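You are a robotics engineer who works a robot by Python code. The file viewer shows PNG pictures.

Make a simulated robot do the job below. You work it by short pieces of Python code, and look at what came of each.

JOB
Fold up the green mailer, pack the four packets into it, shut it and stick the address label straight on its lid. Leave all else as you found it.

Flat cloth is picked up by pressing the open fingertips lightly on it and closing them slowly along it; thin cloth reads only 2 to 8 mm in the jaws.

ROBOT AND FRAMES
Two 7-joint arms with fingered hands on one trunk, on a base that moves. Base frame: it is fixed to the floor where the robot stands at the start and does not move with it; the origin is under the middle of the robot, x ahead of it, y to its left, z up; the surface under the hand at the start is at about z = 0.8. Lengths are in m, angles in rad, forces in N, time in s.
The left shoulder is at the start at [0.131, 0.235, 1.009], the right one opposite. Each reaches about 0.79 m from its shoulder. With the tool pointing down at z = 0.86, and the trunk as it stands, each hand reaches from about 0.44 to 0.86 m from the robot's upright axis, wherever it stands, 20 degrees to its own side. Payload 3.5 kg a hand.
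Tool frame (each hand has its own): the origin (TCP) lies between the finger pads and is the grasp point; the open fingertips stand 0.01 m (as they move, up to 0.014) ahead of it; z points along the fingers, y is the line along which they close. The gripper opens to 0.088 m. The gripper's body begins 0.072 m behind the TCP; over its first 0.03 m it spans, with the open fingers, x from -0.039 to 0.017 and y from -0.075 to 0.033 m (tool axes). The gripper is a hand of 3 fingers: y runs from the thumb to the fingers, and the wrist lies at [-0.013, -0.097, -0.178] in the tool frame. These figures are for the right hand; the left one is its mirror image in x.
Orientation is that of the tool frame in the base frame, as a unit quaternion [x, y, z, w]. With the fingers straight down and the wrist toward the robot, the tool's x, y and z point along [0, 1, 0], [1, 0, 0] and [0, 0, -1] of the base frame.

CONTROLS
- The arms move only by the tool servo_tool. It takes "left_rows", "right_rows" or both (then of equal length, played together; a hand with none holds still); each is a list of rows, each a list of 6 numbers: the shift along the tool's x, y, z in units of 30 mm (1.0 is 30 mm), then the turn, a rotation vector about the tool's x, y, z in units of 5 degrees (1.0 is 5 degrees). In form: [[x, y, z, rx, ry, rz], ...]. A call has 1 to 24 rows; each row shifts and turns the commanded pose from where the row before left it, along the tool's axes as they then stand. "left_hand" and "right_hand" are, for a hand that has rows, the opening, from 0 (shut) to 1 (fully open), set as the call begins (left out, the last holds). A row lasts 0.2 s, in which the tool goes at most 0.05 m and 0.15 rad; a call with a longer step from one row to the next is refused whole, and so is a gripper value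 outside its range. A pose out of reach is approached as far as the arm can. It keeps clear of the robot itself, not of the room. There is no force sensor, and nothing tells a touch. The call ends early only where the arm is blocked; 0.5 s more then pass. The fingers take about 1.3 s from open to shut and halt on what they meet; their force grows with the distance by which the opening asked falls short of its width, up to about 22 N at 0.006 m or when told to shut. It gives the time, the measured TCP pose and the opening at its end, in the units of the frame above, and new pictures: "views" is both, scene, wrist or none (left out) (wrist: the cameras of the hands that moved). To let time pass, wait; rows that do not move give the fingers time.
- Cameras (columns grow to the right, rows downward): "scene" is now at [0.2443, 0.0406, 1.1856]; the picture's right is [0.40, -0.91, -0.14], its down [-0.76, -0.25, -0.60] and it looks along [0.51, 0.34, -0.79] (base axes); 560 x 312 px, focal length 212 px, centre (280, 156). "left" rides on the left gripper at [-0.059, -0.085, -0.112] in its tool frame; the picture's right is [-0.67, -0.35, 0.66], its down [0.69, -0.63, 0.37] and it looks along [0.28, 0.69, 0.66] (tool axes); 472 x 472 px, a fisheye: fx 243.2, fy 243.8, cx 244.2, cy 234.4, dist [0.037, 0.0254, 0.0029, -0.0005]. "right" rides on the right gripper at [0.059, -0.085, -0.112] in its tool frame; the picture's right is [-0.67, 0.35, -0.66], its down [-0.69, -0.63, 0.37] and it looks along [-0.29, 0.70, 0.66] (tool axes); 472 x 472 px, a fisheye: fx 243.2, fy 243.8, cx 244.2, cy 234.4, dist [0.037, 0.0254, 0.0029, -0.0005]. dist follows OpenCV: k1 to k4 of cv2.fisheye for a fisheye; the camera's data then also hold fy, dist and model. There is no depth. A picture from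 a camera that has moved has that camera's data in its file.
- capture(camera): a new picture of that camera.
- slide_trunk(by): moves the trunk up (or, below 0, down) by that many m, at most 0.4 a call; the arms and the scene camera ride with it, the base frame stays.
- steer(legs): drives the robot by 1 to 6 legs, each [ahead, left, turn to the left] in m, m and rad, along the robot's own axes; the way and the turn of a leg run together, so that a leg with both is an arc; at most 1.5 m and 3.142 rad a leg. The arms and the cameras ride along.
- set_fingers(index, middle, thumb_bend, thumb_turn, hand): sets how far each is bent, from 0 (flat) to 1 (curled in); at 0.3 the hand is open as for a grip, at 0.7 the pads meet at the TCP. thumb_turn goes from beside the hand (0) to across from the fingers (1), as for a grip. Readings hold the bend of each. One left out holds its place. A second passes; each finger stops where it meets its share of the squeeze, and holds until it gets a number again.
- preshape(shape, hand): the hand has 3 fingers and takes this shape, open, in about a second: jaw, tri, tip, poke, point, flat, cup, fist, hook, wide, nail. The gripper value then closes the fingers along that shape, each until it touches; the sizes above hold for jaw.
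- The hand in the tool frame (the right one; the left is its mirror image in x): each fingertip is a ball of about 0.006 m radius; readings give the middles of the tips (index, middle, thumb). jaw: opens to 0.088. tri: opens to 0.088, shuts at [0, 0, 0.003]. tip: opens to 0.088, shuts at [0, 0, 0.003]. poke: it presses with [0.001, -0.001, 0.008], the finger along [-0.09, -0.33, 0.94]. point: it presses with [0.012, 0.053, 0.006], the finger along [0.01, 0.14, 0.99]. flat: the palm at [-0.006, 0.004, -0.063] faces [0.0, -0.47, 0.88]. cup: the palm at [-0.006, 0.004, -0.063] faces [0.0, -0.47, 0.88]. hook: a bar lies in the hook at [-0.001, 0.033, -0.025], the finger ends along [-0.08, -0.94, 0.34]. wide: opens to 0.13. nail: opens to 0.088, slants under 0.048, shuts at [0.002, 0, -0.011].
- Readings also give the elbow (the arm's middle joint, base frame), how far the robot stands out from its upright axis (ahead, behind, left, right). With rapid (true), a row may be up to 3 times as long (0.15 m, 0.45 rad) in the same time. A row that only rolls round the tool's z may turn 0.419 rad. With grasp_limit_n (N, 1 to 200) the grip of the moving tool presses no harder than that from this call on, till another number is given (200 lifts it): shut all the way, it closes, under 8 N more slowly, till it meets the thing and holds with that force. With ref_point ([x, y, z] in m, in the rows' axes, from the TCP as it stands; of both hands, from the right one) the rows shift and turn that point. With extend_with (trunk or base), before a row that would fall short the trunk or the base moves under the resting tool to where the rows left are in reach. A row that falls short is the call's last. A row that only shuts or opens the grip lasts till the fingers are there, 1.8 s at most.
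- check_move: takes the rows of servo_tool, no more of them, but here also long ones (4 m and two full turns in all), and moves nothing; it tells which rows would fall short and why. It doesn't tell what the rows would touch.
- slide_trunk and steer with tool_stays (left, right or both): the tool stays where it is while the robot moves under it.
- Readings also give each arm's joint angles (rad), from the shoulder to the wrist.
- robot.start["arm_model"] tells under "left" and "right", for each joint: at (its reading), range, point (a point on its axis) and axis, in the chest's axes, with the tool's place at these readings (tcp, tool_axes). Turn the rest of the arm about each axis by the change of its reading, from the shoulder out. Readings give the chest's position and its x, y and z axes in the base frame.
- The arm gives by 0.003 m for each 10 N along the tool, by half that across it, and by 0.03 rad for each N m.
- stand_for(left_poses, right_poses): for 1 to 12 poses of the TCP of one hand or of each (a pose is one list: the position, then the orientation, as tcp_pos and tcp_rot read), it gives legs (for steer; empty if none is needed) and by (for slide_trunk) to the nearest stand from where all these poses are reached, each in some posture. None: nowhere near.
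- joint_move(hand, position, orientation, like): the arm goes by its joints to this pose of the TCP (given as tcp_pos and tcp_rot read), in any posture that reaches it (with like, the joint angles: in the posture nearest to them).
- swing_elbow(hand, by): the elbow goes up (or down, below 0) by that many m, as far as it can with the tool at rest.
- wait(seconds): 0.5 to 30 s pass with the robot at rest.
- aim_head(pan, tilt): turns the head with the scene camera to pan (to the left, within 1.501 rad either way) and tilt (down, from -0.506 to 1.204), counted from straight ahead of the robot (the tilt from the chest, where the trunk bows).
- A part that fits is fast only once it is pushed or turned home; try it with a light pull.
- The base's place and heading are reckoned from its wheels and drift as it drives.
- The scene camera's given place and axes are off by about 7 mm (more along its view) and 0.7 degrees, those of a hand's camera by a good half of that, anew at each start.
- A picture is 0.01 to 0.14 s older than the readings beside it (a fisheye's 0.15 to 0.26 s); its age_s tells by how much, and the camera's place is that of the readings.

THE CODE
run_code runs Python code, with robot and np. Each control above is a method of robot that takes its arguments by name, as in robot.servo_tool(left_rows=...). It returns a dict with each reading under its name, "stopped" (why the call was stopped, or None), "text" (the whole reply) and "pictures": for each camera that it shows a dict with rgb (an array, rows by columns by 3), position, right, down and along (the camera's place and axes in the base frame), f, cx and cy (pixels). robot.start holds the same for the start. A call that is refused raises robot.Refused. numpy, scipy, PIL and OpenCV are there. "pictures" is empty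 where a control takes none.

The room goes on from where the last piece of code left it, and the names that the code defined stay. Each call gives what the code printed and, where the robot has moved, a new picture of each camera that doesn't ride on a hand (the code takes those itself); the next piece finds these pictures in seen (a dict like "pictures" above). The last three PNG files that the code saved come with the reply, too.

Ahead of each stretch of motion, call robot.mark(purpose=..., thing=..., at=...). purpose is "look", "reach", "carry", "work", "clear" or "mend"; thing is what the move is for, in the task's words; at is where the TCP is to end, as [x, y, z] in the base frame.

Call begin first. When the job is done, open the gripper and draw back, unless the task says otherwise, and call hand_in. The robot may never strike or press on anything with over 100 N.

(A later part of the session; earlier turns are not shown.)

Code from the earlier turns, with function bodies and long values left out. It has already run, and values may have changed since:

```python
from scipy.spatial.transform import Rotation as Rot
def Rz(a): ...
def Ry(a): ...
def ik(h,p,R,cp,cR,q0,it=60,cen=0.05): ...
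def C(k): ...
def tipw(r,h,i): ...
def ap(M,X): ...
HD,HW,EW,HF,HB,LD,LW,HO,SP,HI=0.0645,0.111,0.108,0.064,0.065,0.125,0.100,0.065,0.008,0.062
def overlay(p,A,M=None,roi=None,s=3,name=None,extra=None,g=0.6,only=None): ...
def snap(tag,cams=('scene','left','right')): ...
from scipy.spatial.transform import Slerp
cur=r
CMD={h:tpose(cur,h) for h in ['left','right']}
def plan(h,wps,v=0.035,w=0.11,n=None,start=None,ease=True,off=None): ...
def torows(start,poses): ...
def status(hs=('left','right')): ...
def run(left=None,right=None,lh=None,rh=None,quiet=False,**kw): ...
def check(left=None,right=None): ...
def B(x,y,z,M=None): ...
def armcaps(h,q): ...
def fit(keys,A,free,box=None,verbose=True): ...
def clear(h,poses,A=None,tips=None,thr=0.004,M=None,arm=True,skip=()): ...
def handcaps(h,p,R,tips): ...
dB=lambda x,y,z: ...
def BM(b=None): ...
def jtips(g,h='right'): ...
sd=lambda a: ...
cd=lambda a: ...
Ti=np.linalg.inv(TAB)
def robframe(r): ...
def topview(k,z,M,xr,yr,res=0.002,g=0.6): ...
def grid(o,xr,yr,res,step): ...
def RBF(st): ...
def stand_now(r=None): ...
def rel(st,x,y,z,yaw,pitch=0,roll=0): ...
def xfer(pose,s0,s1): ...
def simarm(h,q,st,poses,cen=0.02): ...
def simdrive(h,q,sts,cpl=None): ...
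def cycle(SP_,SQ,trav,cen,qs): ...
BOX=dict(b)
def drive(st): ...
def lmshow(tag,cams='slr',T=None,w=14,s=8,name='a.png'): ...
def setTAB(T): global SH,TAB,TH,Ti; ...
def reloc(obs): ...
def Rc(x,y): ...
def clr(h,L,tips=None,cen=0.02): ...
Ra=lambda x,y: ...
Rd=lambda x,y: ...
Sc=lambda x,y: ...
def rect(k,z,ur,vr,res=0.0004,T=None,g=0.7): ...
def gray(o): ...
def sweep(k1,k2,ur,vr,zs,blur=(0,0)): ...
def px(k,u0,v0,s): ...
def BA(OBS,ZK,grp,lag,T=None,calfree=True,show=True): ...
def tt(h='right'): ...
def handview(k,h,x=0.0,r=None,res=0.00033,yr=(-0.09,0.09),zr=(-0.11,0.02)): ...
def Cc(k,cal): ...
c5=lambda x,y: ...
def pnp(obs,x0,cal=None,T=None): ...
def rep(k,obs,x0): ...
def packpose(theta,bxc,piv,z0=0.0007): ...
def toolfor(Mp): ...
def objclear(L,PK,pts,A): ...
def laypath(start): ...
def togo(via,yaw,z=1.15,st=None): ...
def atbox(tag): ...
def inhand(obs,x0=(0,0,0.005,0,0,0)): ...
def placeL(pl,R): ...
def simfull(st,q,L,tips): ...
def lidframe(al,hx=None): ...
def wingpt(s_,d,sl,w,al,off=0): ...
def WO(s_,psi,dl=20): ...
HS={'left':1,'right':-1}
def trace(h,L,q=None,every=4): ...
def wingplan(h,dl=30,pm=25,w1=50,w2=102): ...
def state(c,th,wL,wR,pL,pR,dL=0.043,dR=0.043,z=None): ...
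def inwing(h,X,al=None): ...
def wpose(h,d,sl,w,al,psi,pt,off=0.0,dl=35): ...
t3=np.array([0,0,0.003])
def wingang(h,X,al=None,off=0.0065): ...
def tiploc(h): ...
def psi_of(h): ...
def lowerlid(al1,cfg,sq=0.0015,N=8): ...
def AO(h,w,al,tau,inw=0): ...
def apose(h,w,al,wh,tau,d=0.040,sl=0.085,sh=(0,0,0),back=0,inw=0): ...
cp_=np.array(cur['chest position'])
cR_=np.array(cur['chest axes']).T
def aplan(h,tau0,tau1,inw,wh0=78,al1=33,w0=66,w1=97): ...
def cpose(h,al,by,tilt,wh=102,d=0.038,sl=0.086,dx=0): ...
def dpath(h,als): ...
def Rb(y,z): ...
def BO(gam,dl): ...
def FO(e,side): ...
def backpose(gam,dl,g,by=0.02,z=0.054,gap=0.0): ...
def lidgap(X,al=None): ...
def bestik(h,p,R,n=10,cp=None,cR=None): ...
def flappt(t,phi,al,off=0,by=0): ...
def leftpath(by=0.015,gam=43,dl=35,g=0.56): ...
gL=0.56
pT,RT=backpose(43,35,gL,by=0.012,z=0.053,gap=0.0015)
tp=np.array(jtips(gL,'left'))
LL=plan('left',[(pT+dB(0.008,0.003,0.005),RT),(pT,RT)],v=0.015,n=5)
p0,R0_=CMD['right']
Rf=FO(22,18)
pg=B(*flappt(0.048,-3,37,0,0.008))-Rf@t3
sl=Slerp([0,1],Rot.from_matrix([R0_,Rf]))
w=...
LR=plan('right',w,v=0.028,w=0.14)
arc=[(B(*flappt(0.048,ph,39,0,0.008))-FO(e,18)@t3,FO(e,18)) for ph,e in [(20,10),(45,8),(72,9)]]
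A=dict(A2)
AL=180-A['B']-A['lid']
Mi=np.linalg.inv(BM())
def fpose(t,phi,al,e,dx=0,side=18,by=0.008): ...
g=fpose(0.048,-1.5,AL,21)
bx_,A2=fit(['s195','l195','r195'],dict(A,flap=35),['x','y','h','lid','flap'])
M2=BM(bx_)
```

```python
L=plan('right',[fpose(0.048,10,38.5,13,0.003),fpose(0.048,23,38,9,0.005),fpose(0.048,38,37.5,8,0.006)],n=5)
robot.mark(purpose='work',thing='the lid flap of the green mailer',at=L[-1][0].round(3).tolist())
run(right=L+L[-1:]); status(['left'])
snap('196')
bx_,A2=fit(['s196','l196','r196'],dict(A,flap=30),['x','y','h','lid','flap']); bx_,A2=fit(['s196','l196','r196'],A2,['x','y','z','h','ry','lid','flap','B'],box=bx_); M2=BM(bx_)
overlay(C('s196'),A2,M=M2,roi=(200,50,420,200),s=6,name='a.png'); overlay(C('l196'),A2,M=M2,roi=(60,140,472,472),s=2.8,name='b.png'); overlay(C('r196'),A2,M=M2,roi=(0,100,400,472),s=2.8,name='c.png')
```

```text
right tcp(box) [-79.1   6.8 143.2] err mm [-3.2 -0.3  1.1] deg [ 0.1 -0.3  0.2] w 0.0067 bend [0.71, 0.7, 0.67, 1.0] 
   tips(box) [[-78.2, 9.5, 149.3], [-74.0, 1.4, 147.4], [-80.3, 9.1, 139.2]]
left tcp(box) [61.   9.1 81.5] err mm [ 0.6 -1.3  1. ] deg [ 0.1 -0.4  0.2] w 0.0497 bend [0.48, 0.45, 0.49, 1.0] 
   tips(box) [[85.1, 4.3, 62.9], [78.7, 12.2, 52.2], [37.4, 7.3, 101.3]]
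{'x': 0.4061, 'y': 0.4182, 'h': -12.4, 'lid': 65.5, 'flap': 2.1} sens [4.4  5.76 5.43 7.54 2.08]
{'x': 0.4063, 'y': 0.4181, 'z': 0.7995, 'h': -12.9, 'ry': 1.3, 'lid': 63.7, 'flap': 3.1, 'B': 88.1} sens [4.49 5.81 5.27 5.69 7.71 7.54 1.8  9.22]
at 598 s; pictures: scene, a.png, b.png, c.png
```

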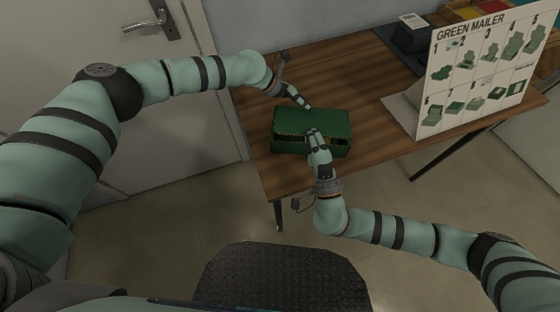

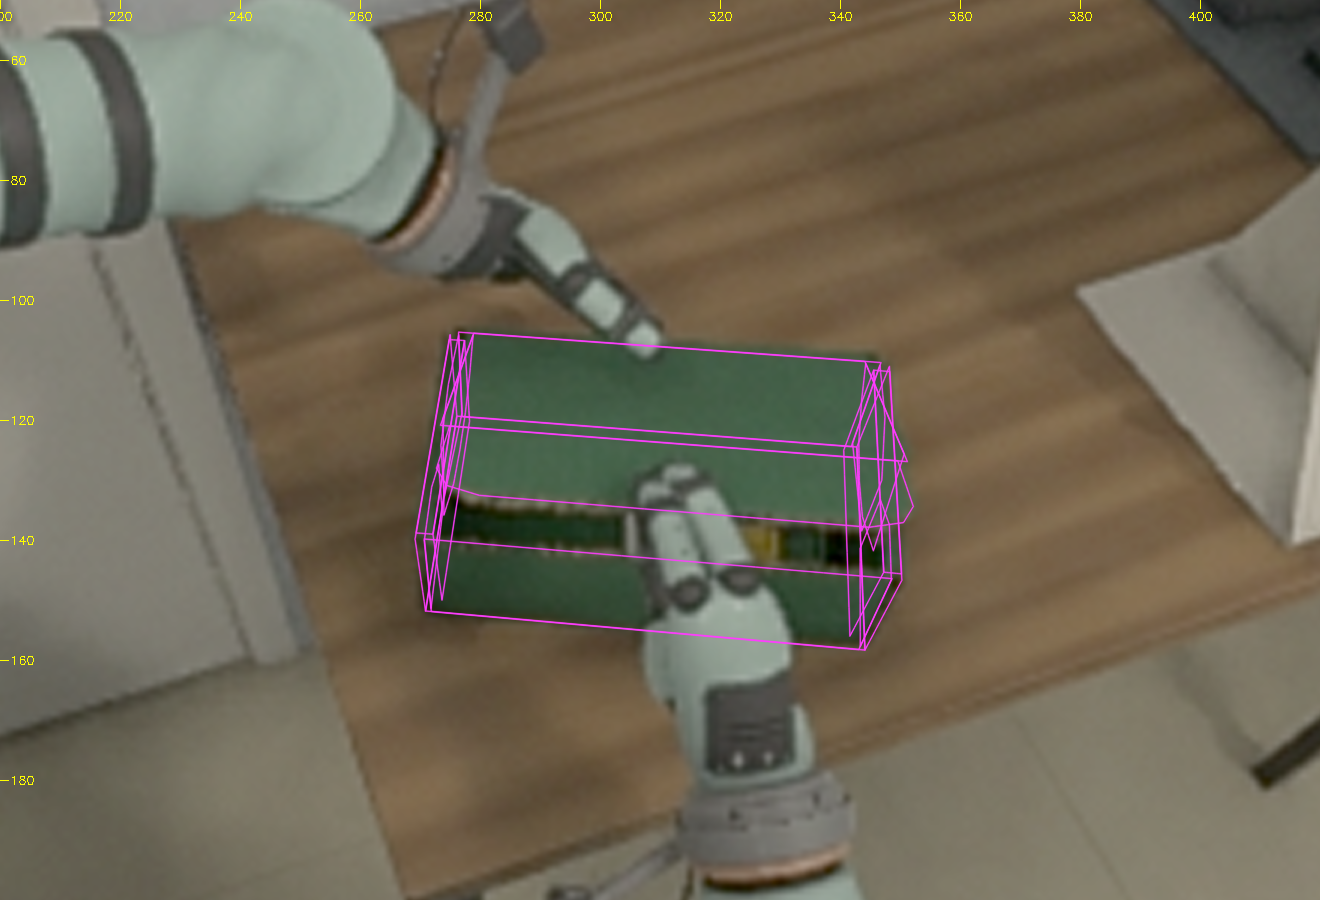

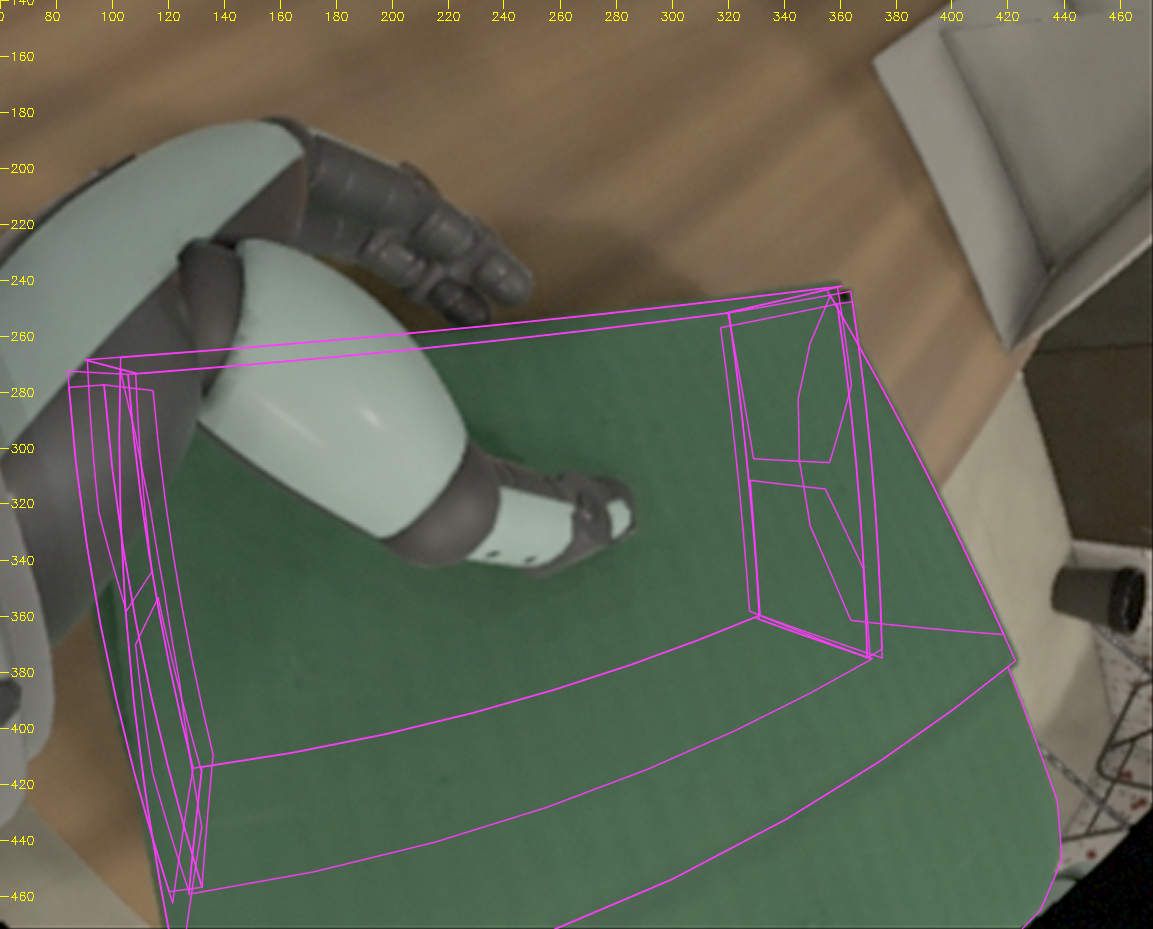

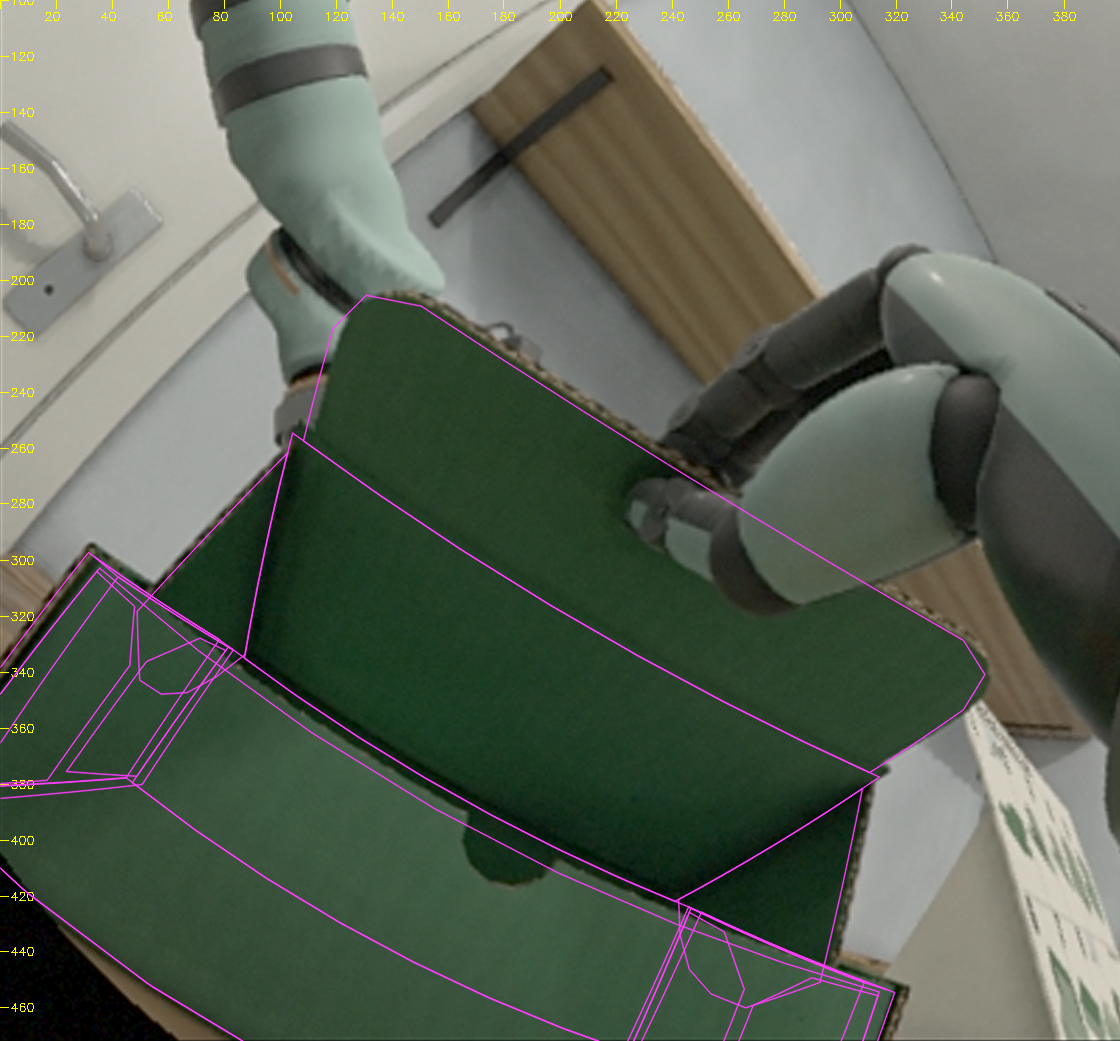

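```python
def cpt(t,phi,al,oc,dx=0.003,by=0.008):
    q=flappt(t,phi,al,0,by); H=lidframe(al)[0].copy(); H[1]=by; u=(q-H)/np.linalg.norm(q-H); return q-u*oc+np.array([dx,0,0])
def hpose(t,phi,al,e,oc,side=18):
    R=FO(e,side); return (B(*cpt(t,phi,al,oc))-R@t3,R)
def tabledist(h,L,tips=None):
    q=np.array(cur[h+'_joint angles']); out=[]
    for p,R in L:
        q,e,m,pts=ik(h,p,R,cp_,cR_,q,it=14,cen=0.02); best=(9,'')
        for a,b_,r_,n in armcaps(h,q)+handcaps(h,p,R,cur[h+'_fingertips'] if tips is None else tips):
            T=ap(Ti,np.linspace(a,b_,10)); d=np.hypot(np.maximum(-T[:,0],0),np.maximum(T[:,2],0)).min()-r_
            if d<best[0]: best=(round(float(d),3),n)
        out.append(best+(round(m,2),))
    return out
W1=[hpose(0.046,5,37,0,0.007),hpose(0.046,8,45,-9,0.009),hpose(0.046,20,45,-13,0.012),hpose(0.046,35,44,-7,0.013)]
W2=[hpose(0.046,52,42,2,0.013),hpose(0.046,72,40,9,0.013)]
L1=plan('right',W1,v=0.015,w=0.08); L2=plan('right',W2,v=0.015,w=0.08,start=L1[-1]); print(len(L1),len(L2))
print(tabledist('right',L1+L2)); check(right=L1+L2); trace('right',L1+L2,every=3)
pl,Rl=CMD['left']; tm=np.array(cur['left_fingertips'][1]); Rn=Rz(BOX['h'])@Ry(12)@Rz(-BOX['h'])@Rl
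pn=pl+Rl@tm-Rn@tm+dB(0,0,0.003)
print([(ap(Mi,pn+Rn@np.array(t))*1000).round(0).tolist() for t in cur['left_fingertips']],lidgap(pn+Rn@np.array(cur['left_fingertips'][2])-dB(0.010,0,0),45))
check(left=plan('left',[(pn,Rn)],n=4)); trace('left',plan('left',[(pn,Rn)],n=4),every=4)
```

```text
8 5
[(0.065, 'cam', np.float64(0.6)), (0.063, 'cam', np.float64(0.58)), (0.059, 'fore', np.float64(0.53)), (0.046, 'fore', np.float64(0.48)), (0.032, 'fore', np.float64(0.41)), (0.019, 'fore', np.float64(0.34)), (0.027, 'fore', np.float64(0.38)), (0.031, 'fore', np.float64(0.39)), (0.035, 'wr', np.float64(0.42)), (0.039, 'cam', np.float64(0.47)), (0.04, 'cam', np.float64(0.51)), (0.039, 'cam', np.float64(0.55)), (0.039, 'cam', np.float64(0.57))]
right every row is in reach
right fingertips at the last pose, as now bent (base frame): [[0.348, 0.442, 0.925], [0.351, 0.432, 0.923], [0.346, 0.441, 0.915]]
    ([0.6, 0.6, -1.3, 1.9, -1.2, -1.5, 2.4], np.float64(0.0), [-0.32, -0.33, 0.13])
    ([0.6, 0.6, -1.2, 1.8, -1.4, -1.5, 2.5], np.float64(0.0), [-0.31, -0.32, 0.13])
    ([0.6, 0.5, -1.2, 1.7, -1.5, -1.5, 2.6], np.float64(0.0), [-0.32, -0.31, 0.12])
    ([0.5, 0.5, -1.2, 1.7, -1.5, -1.4, 2.5], np.float64(0.0), [-0.33, -0.32, 0.11])
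    ([0.4, 0.5, -1.1, 1.8, -1.4, -1.3, 2.4], np.float64(0.0), [-0.35, -0.32, 0.11])
    ([0.4, 0.5, -1.1, 1.8, -1.4, -1.3, 2.4], np.float64(0.0), [-0.35, -0.32, 0.11])
[[86.0, 6.0, 63.0], [78.0, 13.0, 54.0], [48.0, 9.0, 111.0]] (np.float64(0.053), np.float64(0.0106))
left every row is in reach
left fingertips at the last pose, as now bent (base frame): [[0.484, 0.407, 0.865], [0.478, 0.417, 0.856], [0.447, 0.418, 0.913]]
    ([1.4, 0.6, -1.4, 1.1, 2.3, -0.9, 1.4], np.float64(0.0), [-0.16, 0.34, 0.3])
    ([1.3, 0.4, -1.1, 0.8, 2.3, -1.2, 1.5], np.float64(0.0), [-0.16, 0.3, 0.28])
at 598 s; pictures: scene
```

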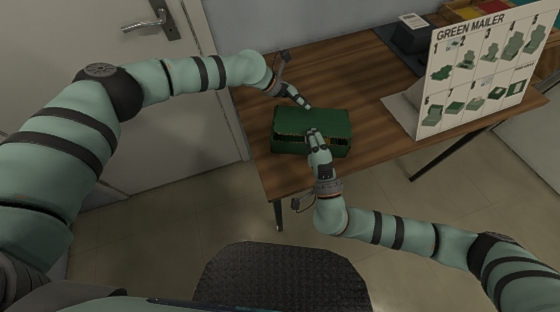

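```python
robot.mark(purpose='work',thing='the lid flap of the green mailer',at=L1[-1][0].round(3).tolist())
run(plan('left',[(pn,Rn)],n=3),L1+L1[-1:])
snap('197')
bx_,A2=fit(['s197','l197','r197'],dict(A,flap=25,lid=180-A['B']-42),['x','y','h','lid','flap'],box=dict(BOX,x=B(0.008,0,0)[0],y=B(0.008,0,0)[1])); bx_,A2=fit(['s197','l197','r197'],A2,['x','y','h','lid','flap','B'],box=bx_); M2=BM(bx_)
overlay(C('s197'),A2,M=M2,roi=(200,50,420,200),s=6,name='a.png'); overlay(C('l197'),A2,M=M2,roi=(60,140,472,472),s=2.8,name='b.png'); overlay(C('r197'),A2,M=M2,roi=(0,100,400,472),s=2.8,name='c.png')
```

```text
left tcp(box) [71.2 10.6 86.1] err mm [ 4.4  0.1 -0.4] deg [ 0.3 -0.8  0.2] w 0.0504 bend [0.48, 0.45, 0.49, 1.0] 
   tips(box) [[91.1, 5.8, 63.1], [83.9, 13.2, 53.5], [52.0, 8.7, 110.2]]
right tcp(box) [-62.6   6.5 153.2] err mm [-6.1 -0.6  0.9] deg [ 0.  -0.8  0.6] w 0.0079 bend [0.7, 0.7, 0.68, 1.0] 
   tips(box) [[-63.3, 7.4, 161.9], [-56.8, -0.9, 160.3], [-63.9, 7.2, 151.4]]
{'x': 0.4096, 'y': 0.4184, 'h': -13.4, 'lid': 53.5, 'flap': 24.7} sens [4.92 5.7  5.58 6.65 2.41]
{'x': 0.4085, 'y': 0.4185, 'h': -13.1, 'lid': 55.5, 'flap': 23.2, 'B': 85.3} sens [5.14 5.86 5.9  6.64 1.79 8.03]
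at 600 s; pictures: scene, a.png, b.png, c.png
```

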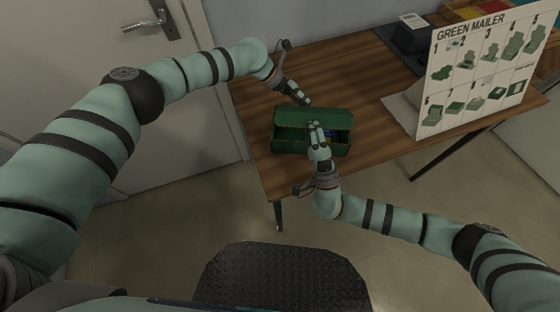

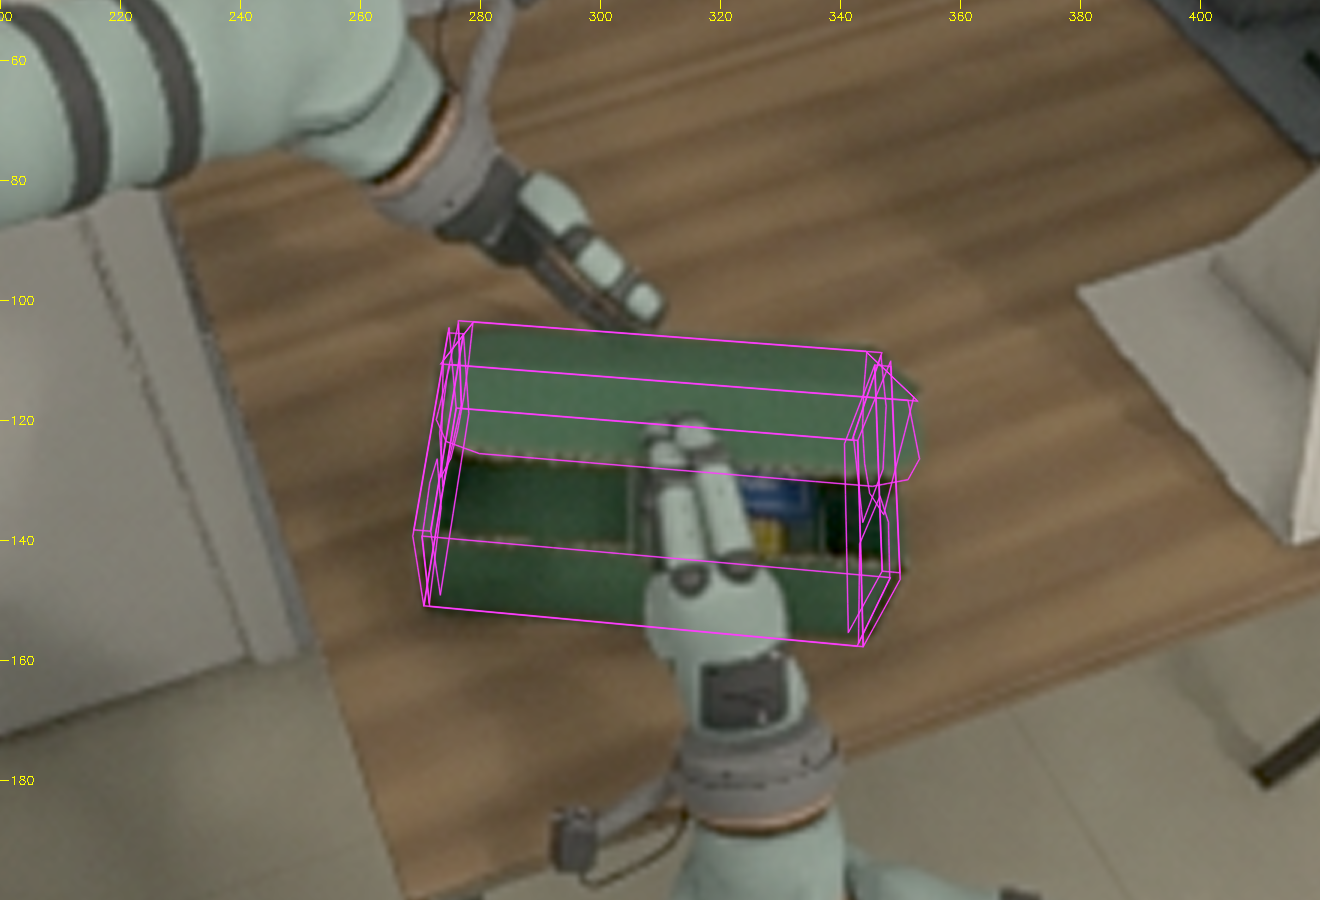

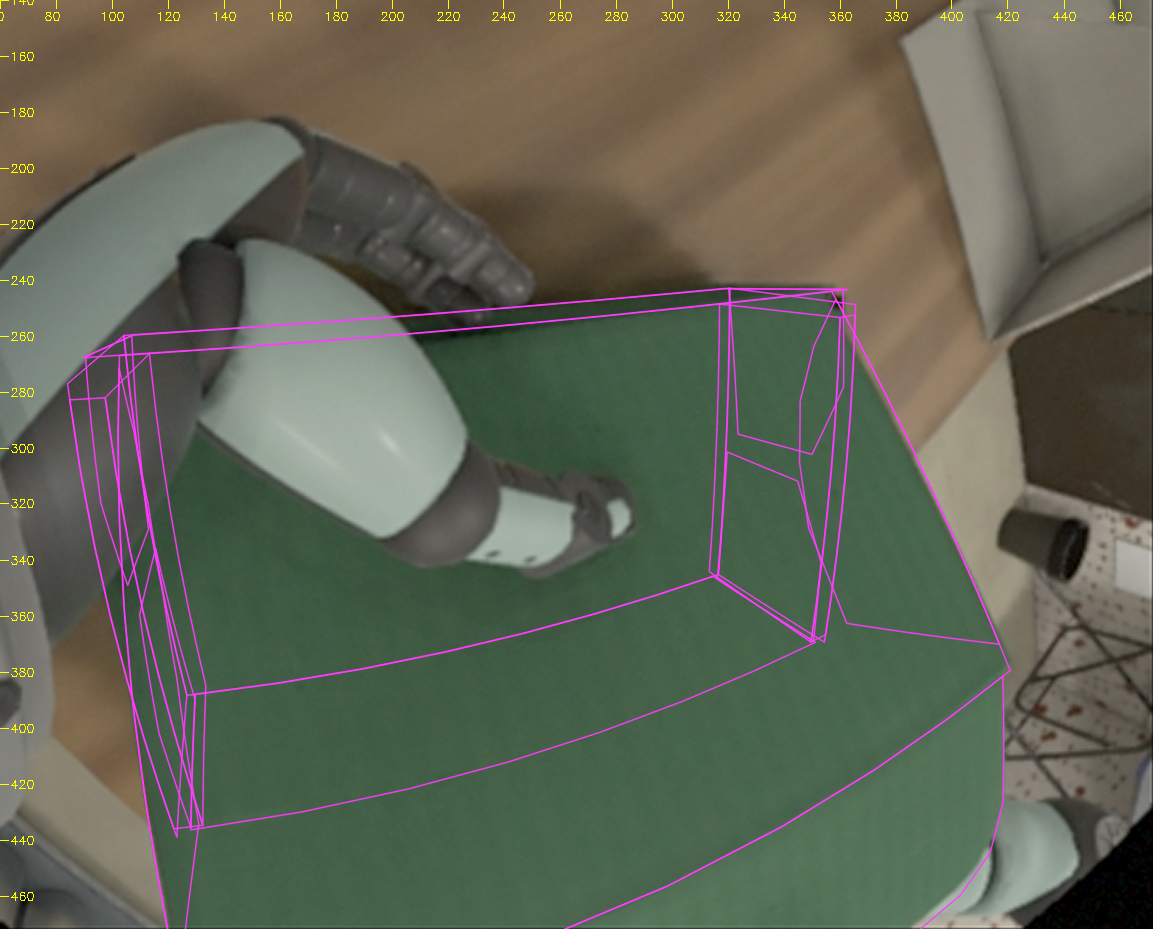

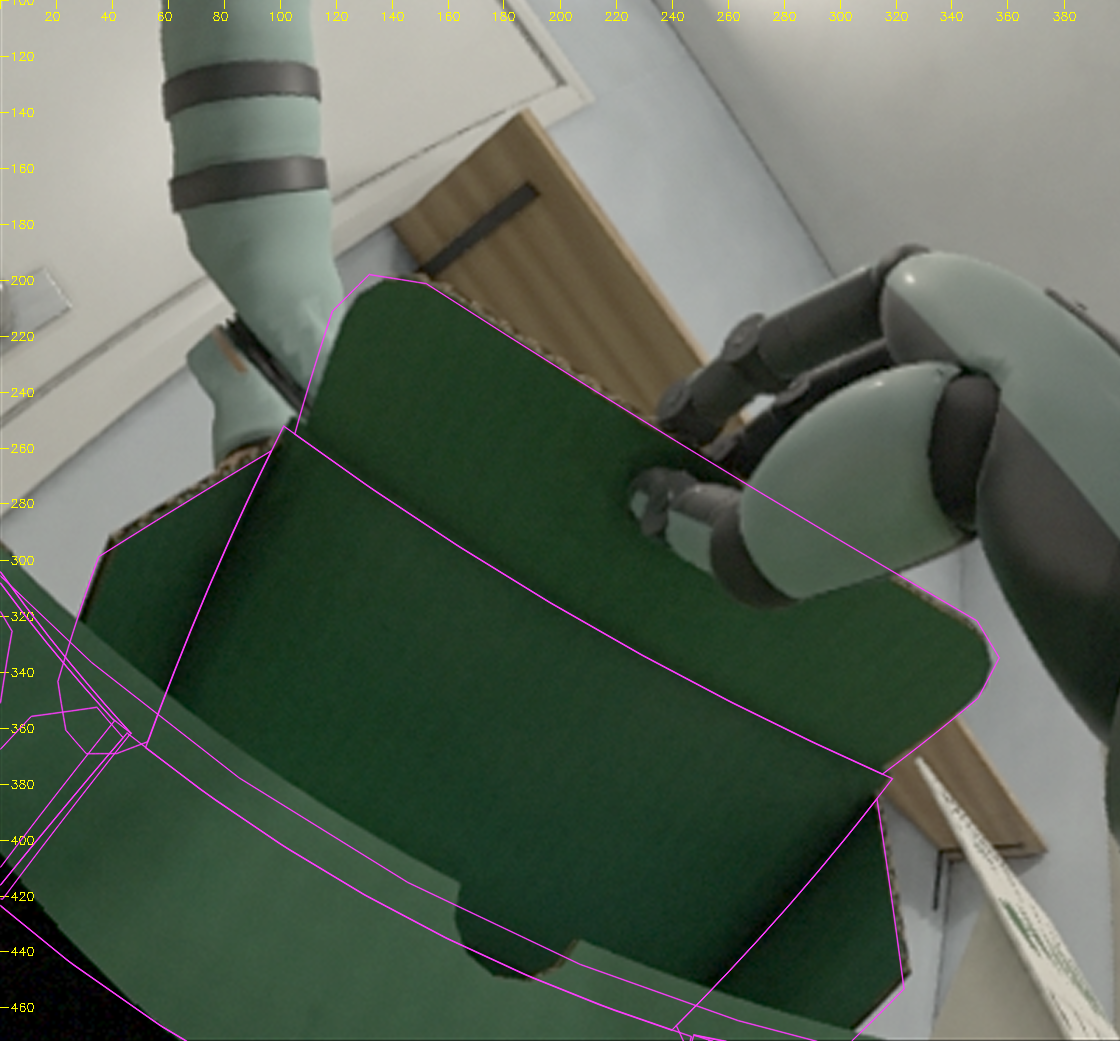

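```python
W2=[hpose(0.040,38,41,-7,0.011),hpose(0.040,55,41,-4,0.011),hpose(0.040,74,41,1,0.011)]
L2=plan('right',W2,n=6); td=tabledist('right',L2); print(td); print([(ap(Mi,p+R@t3)*1000).round(1).tolist() for p,R in [CMD['right']]+L2])
clear('right',L2[-1:],dict(A,lid=180-A['B']-41,flap=74),tips=jtips(0.03),thr=0.03,skip=('flap',))
txt=robot.check_move(right_rows=torows(CMD['right'],L2))['text']; print(txt[:60])
if min(t[0] for t in td)>0.014 and 'every row' in txt:
    robot.mark(purpose='work',thing='the lid flap of the green mailer',at=L2[-1][0].round(3).tolist())
    run(right=L2+L2[-1:]); status(['left'])
    snap('198')
    bx_,A2=fit(['s198','l198','r198'],dict(A2,flap=65),['x','y','h','lid','flap'],box=bx_); M2=BM(bx_)
    overlay(C('s198'),A2,M=M2,roi=(200,50,420,200),s=6,name='a.png'); overlay(C('l198'),A2,M=M2,roi=(60,140,472,472),s=2.8,name='b.png'); overlay(C('r198'),A2,M=M2,roi=(0,100,400,472),s=2.8,name='c.png')
```

```text
[(0.026, 'wr', np.float64(0.37)), (0.024, 'cam', np.float64(0.36)), (0.022, 'cam', np.float64(0.37)), (0.022, 'cam', np.float64(0.39)), (0.022, 'cam', np.float64(0.41)), (0.022, 'cam', np.float64(0.42))]
[[-53.7, 8.0, 152.6], [-53.9, 8.0, 147.0], [-53.5, 8.0, 138.6], [-52.3, 8.0, 132.4], [-50.6, 8.0, 127.2], [-48.3, 8.0, 123.1], [-46.9, 8.0, 121.5]]
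right n 1 joint margin 0.40 ikerr 0.0000 {'table/cam': (np.float64(22.4), 0), 'table/wr': (np.float64(23.5), 0), 'lid/tip0': (np.float64(22.3), 0), 'lid/tip1': (np.float64(19.1), 0)}
every row is in reach
right fingertips at the last pose, as 
right tcp(box) [-57.1   9.2 125.6] err mm [-7.3  2.2  4. ] deg [-0.4 -1.8  0.3] w 0.0055 bend [0.71, 0.62, 0.67, 1.0] 
   tips(box) [[-57.7, 13.7, 131.2], [-47.1, -0.8, 137.2], [-55.4, 6.7, 119.3]]
left tcp(box) [71.2 12.1 87.6] err mm [4.3 1.7 1.1] deg [ 0.3 -0.8  0.4] w 0.0472 bend [0.48, 0.5, 0.49, 1.0] 
   tips(box) [[91.1, 7.4, 64.6], [81.0, 15.1, 60.1], [52.0, 10.1, 111.7]]
{'x': 0.4022, 'y': 0.4187, 'h': -11.0, 'lid': 49.7, 'flap': 79.6} sens [4.7  6.2  5.51 5.03 1.2 ]
at 602 s; pictures: scene, a.png, b.png, c.png
```

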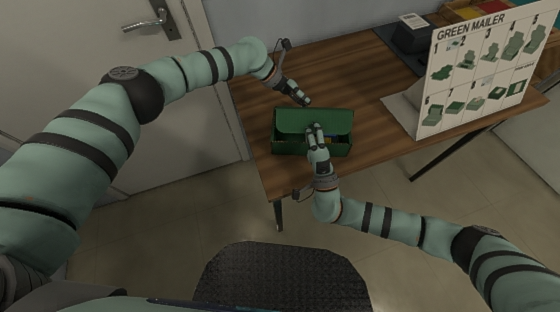

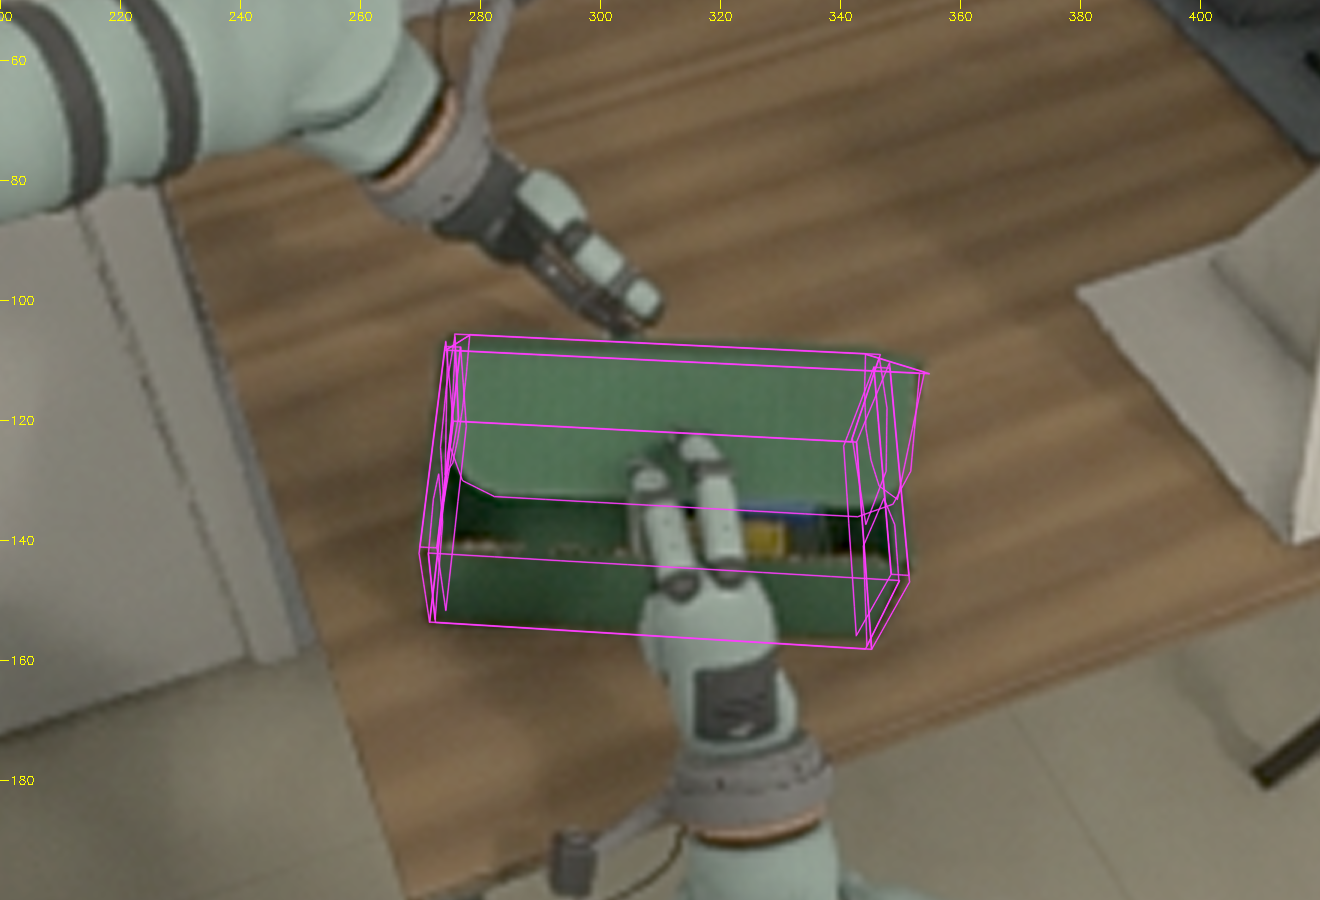

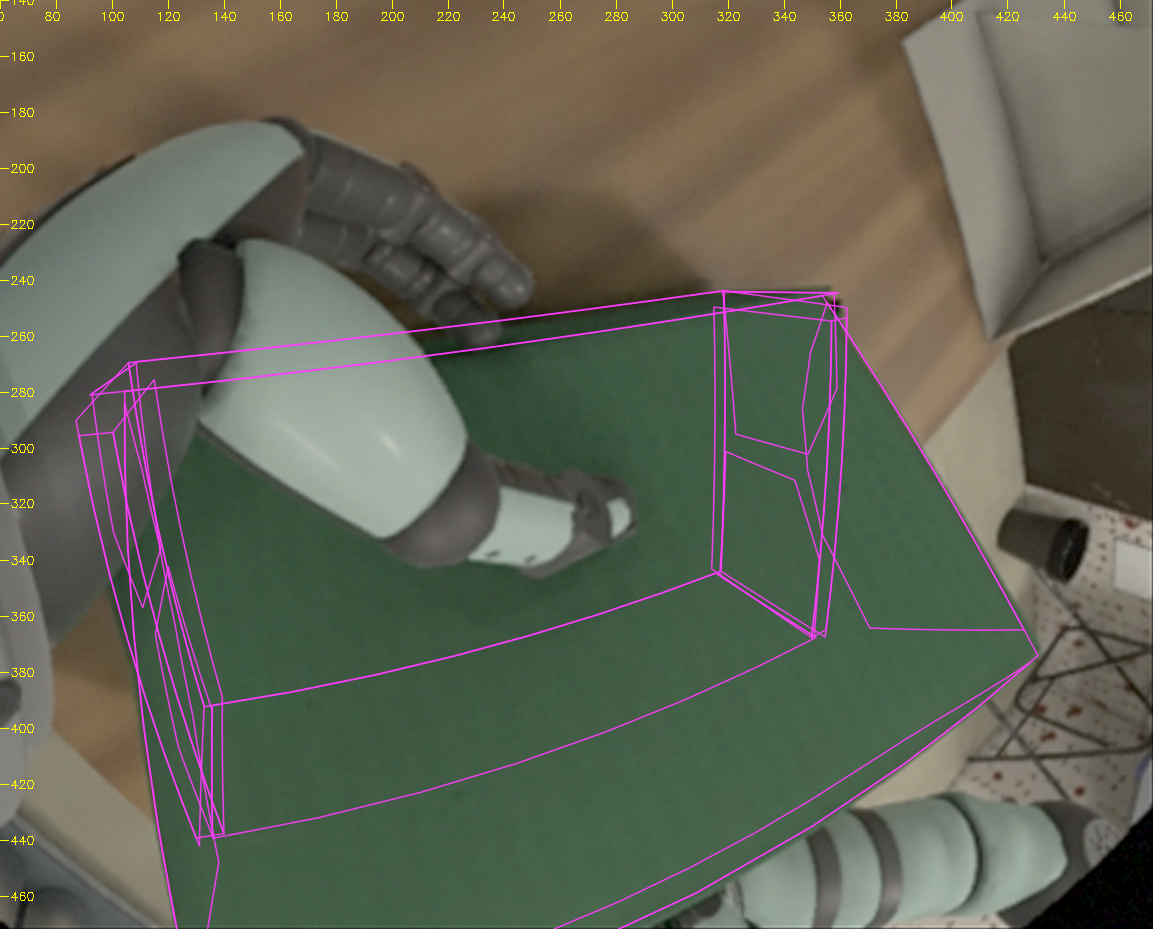

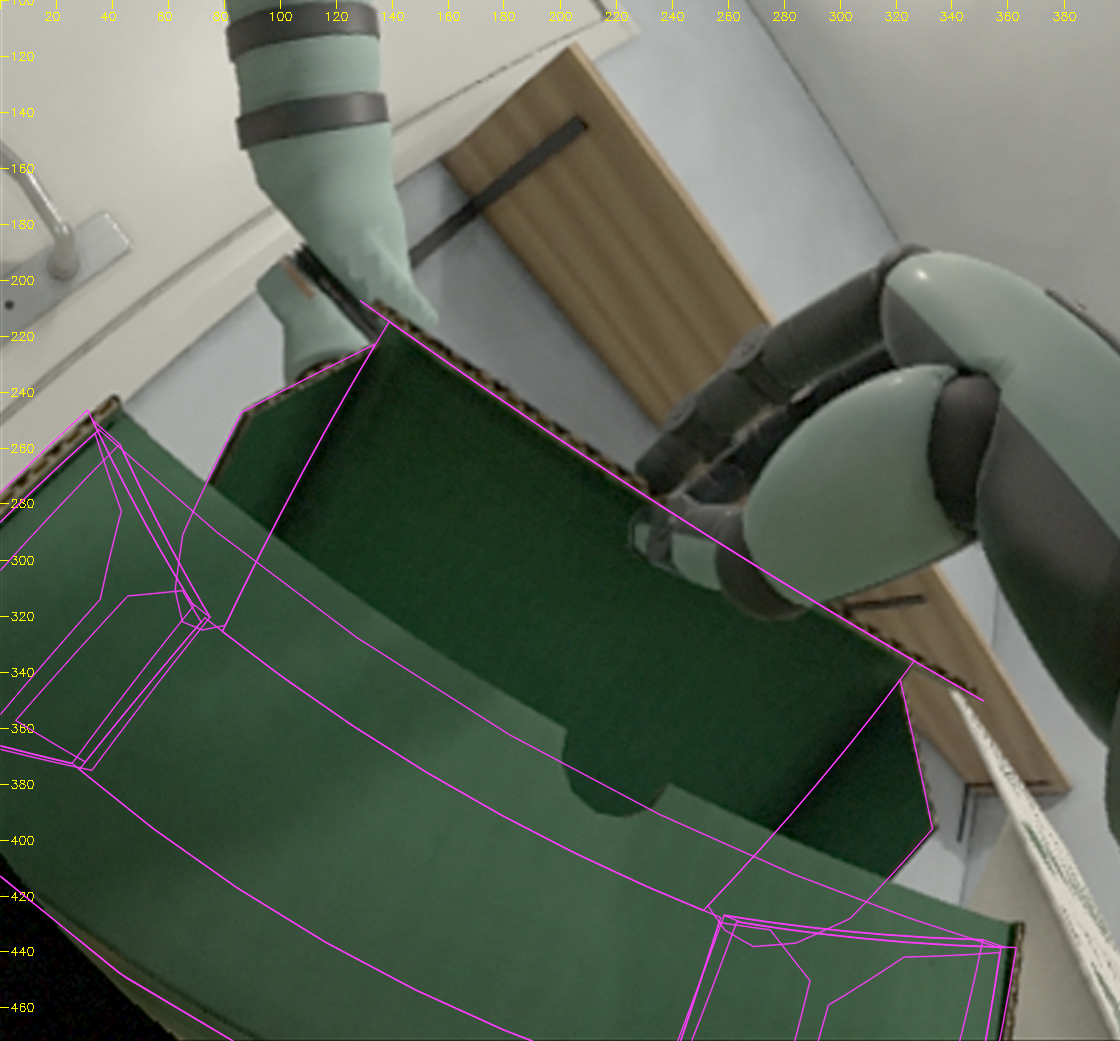

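```python
bx3,A3=fit(['s198','l198','r198'],dict(A2,lid=A2['lid']+3),['x','y','h','z','ry','rx','lid','flap','B'],box=dict(bx_,ry=3,z=0.805)); M3=BM(bx3); Mi3=np.linalg.inv(M3)
overlay(C('s198'),A3,M=M3,roi=(240,80,380,180),s=8,name='a.png'); overlay(C('l198'),A3,M=M3,roi=(60,180,460,420),s=3,name='b.png'); overlay(C('r198'),A3,M=M3,roi=(0,180,400,472),s=3,name='c.png')
def inflap(X,A_,Mi_):
    al=180-A_['B']-A_['lid']; H,el,ni=lidframe(al,HD+HB*cd(A_['B'])); ph=A_['flap']; q=ap(Mi_,X)-H-el*LD
    return round(q@(el*cd(ph)+ni*sd(ph)),4),round(q@(el*sd(ph)-ni*cd(ph)),4)
for h in HS: print(h,[(ap(Mi3,tipw(cur,h,i))*1000).round(1).tolist() for i in range(3)])
print([inflap(tipw(cur,'right',i),A3,Mi3) for i in range(3)],180-A3['B']-A3['lid'])
```

```text
{'x': 0.3981, 'y': 0.4178, 'h': -9.6, 'z': 0.8024, 'ry': 3.1, 'rx': -1.2, 'lid': 49.8, 'flap': 81.1, 'B': 86.9} sens [ 4.83  6.35  5.72  6.7   8.28 10.66  5.17  1.33  6.69]
left [[88.2, 5.6, 69.2], [78.7, 13.8, 64.3], [46.8, 9.1, 114.2]]
right [[-63.5, 17.2, 127.9], [-54.0, 2.0, 134.2], [-60.9, 10.3, 116.1]]
[(np.float64(0.0465), np.float64(0.006)), (np.float64(0.0351), np.float64(0.0051)), (np.float64(0.0517), np.float64(-0.0049))] 43.25668999541829
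at 602 s; pictures: a.png, b.png, c.png
```

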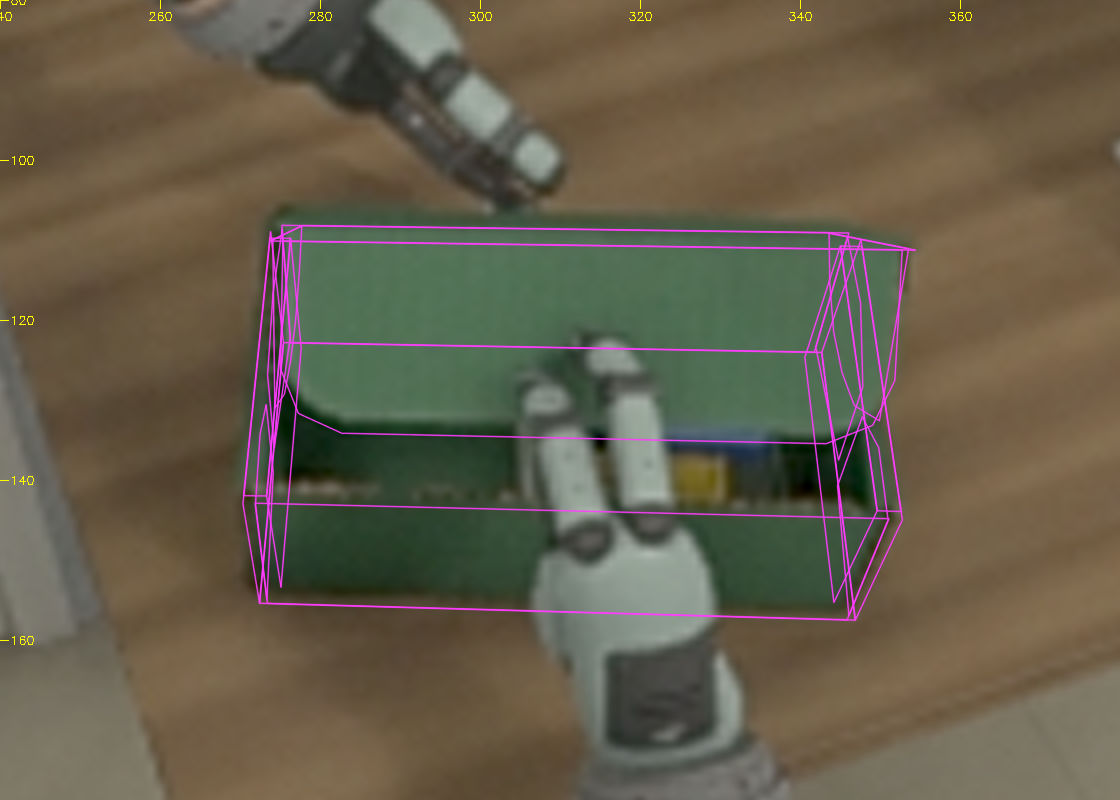

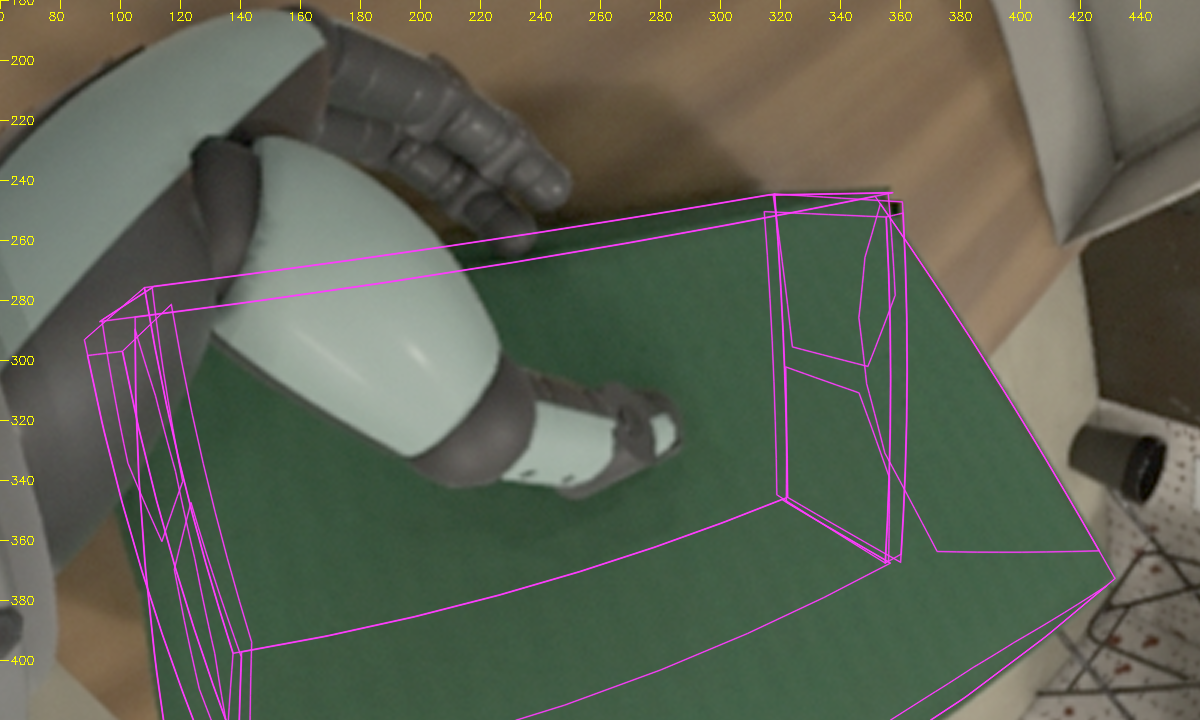

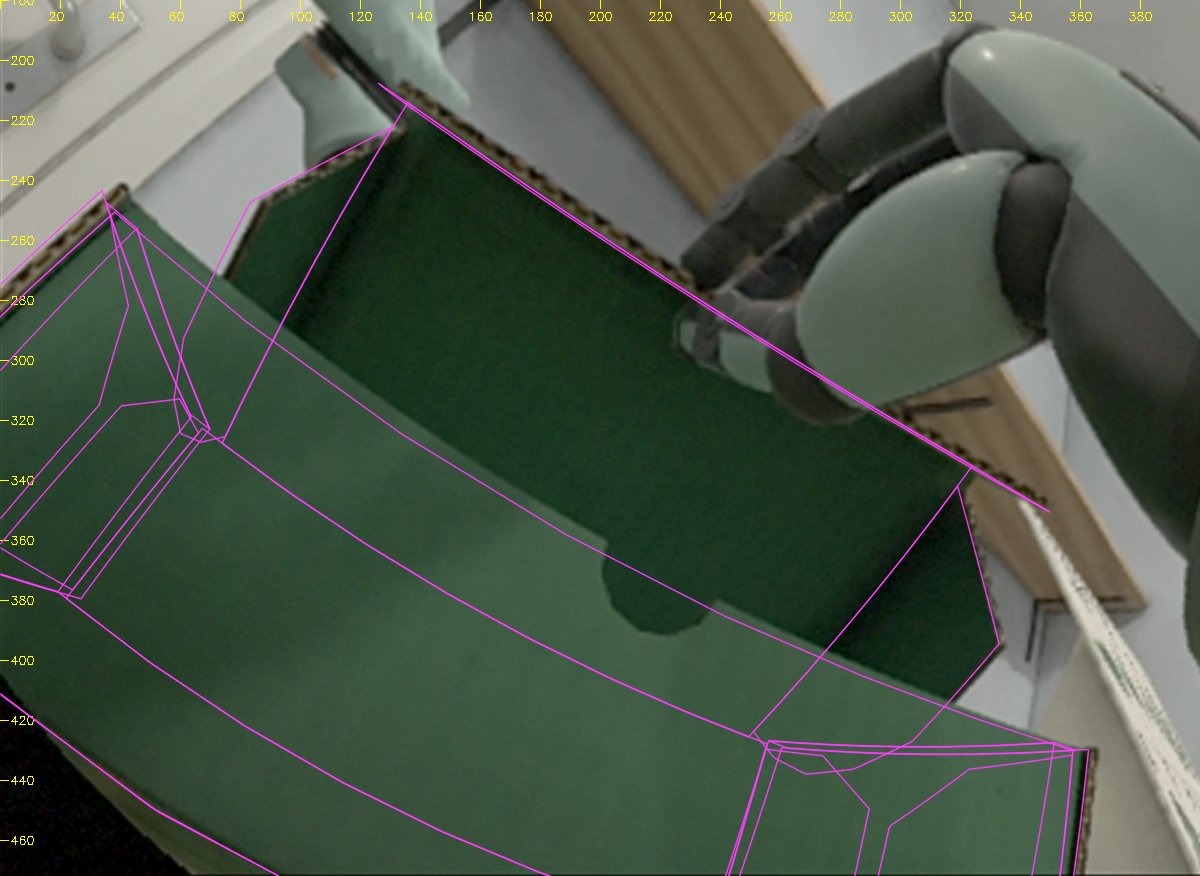

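```python
def ipose(t,phi,al,e,side,oc=0.005,dx=0.005,by=0.013):
    R=FO(e,side); q=flappt(t,phi,al,0.006,by); H=lidframe(al)[0].copy(); H[1]=by; u=(q-H)/np.linalg.norm(q-H)
    return (B(*(q-u*oc+np.array([dx,0,0])))-R@np.array(cur['right_fingertips'][0]),R)
ti=np.array(cur['right_fingertips'][0]); print(ti,cur['right_fingertips'])
print('cmd index',(ap(Mi,CMD['right'][0]+CMD['right'][1]@ti)*1000).round(1))
WA=[ipose(0.0445,86,43,12,10),ipose(0.042,93,42,26,1),ipose(0.039,101,40,42,-5)]
for p,R in [ipose(0.046,80,44.5,1,18)]+WA: print((ap(Mi,p+R@ti)*1000).round(1))
LA=plan('right',WA,n=8); print(len(LA),tabledist('right',LA)); check(right=LA); trace('right',LA,every=3)
pl,Rl=CMD['left']; tm=np.array(cur['left_fingertips'][1]); Rn=Rz(BOX['h'])@Ry(-8)@Rz(-BOX['h'])@Rl
pn=pl+Rl@tm-Rn@tm+dB(0,0,-0.006)
print([(ap(Mi,pn+Rn@np.array(t))*1000).round(0).tolist() for t in cur['left_fingertips']])
```

```text
[0.0044 0.0056 0.0009] [[0.0044, 0.0056, 0.0009], [-0.0128, 0.0114, 0.0064], [-0.0029, -0.0063, 0.0007]]
cmd index [-50.2  11.5 127.2]
[-52.6  13.  129.5]
[-50.5  13.  123.2]
[-46.4  13.  118.8]
[-42.3  13.  113.3]
8 [(0.027, 'cam', np.float64(0.47)), (0.036, 'cam', np.float64(0.61)), (0.048, 'cam', np.float64(0.67)), (0.06, 'cam', np.float64(0.62)), (0.073, 'cam', np.float64(0.58)), (0.086, 'cam', np.float64(0.53)), (0.097, 'cam', np.float64(0.51)), (0.1, 'tip2', np.float64(0.5))]
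right every row is in reach
right fingertips at the last pose, as now bent (base frame): [[0.359, 0.442, 0.915], [0.363, 0.423, 0.917], [0.35, 0.437, 0.907]]
    ([0.6, 0.5, -1.3, 1.7, -1.3, -1.5, 2.5], np.float64(0.0), [-0.32, -0.31, 0.12])
    ([0.4, 0.4, -1.1, 1.9, -1.0, -1.4, 2.0], np.float64(0.0), [-0.35, -0.29, 0.09])
    ([0.4, 0.2, -0.9, 2.0, -0.6, -1.5, 1.6], np.float64(0.0), [-0.37, -0.24, 0.08])
    ([0.4, 0.2, -0.9, 2.0, -0.6, -1.5, 1.5], np.float64(0.0), [-0.37, -0.23, 0.07])
[[86.0, 6.0, 59.0], [76.0, 13.0, 53.0], [41.0, 9.0, 101.0]]
at 602 s; pictures: scene
```

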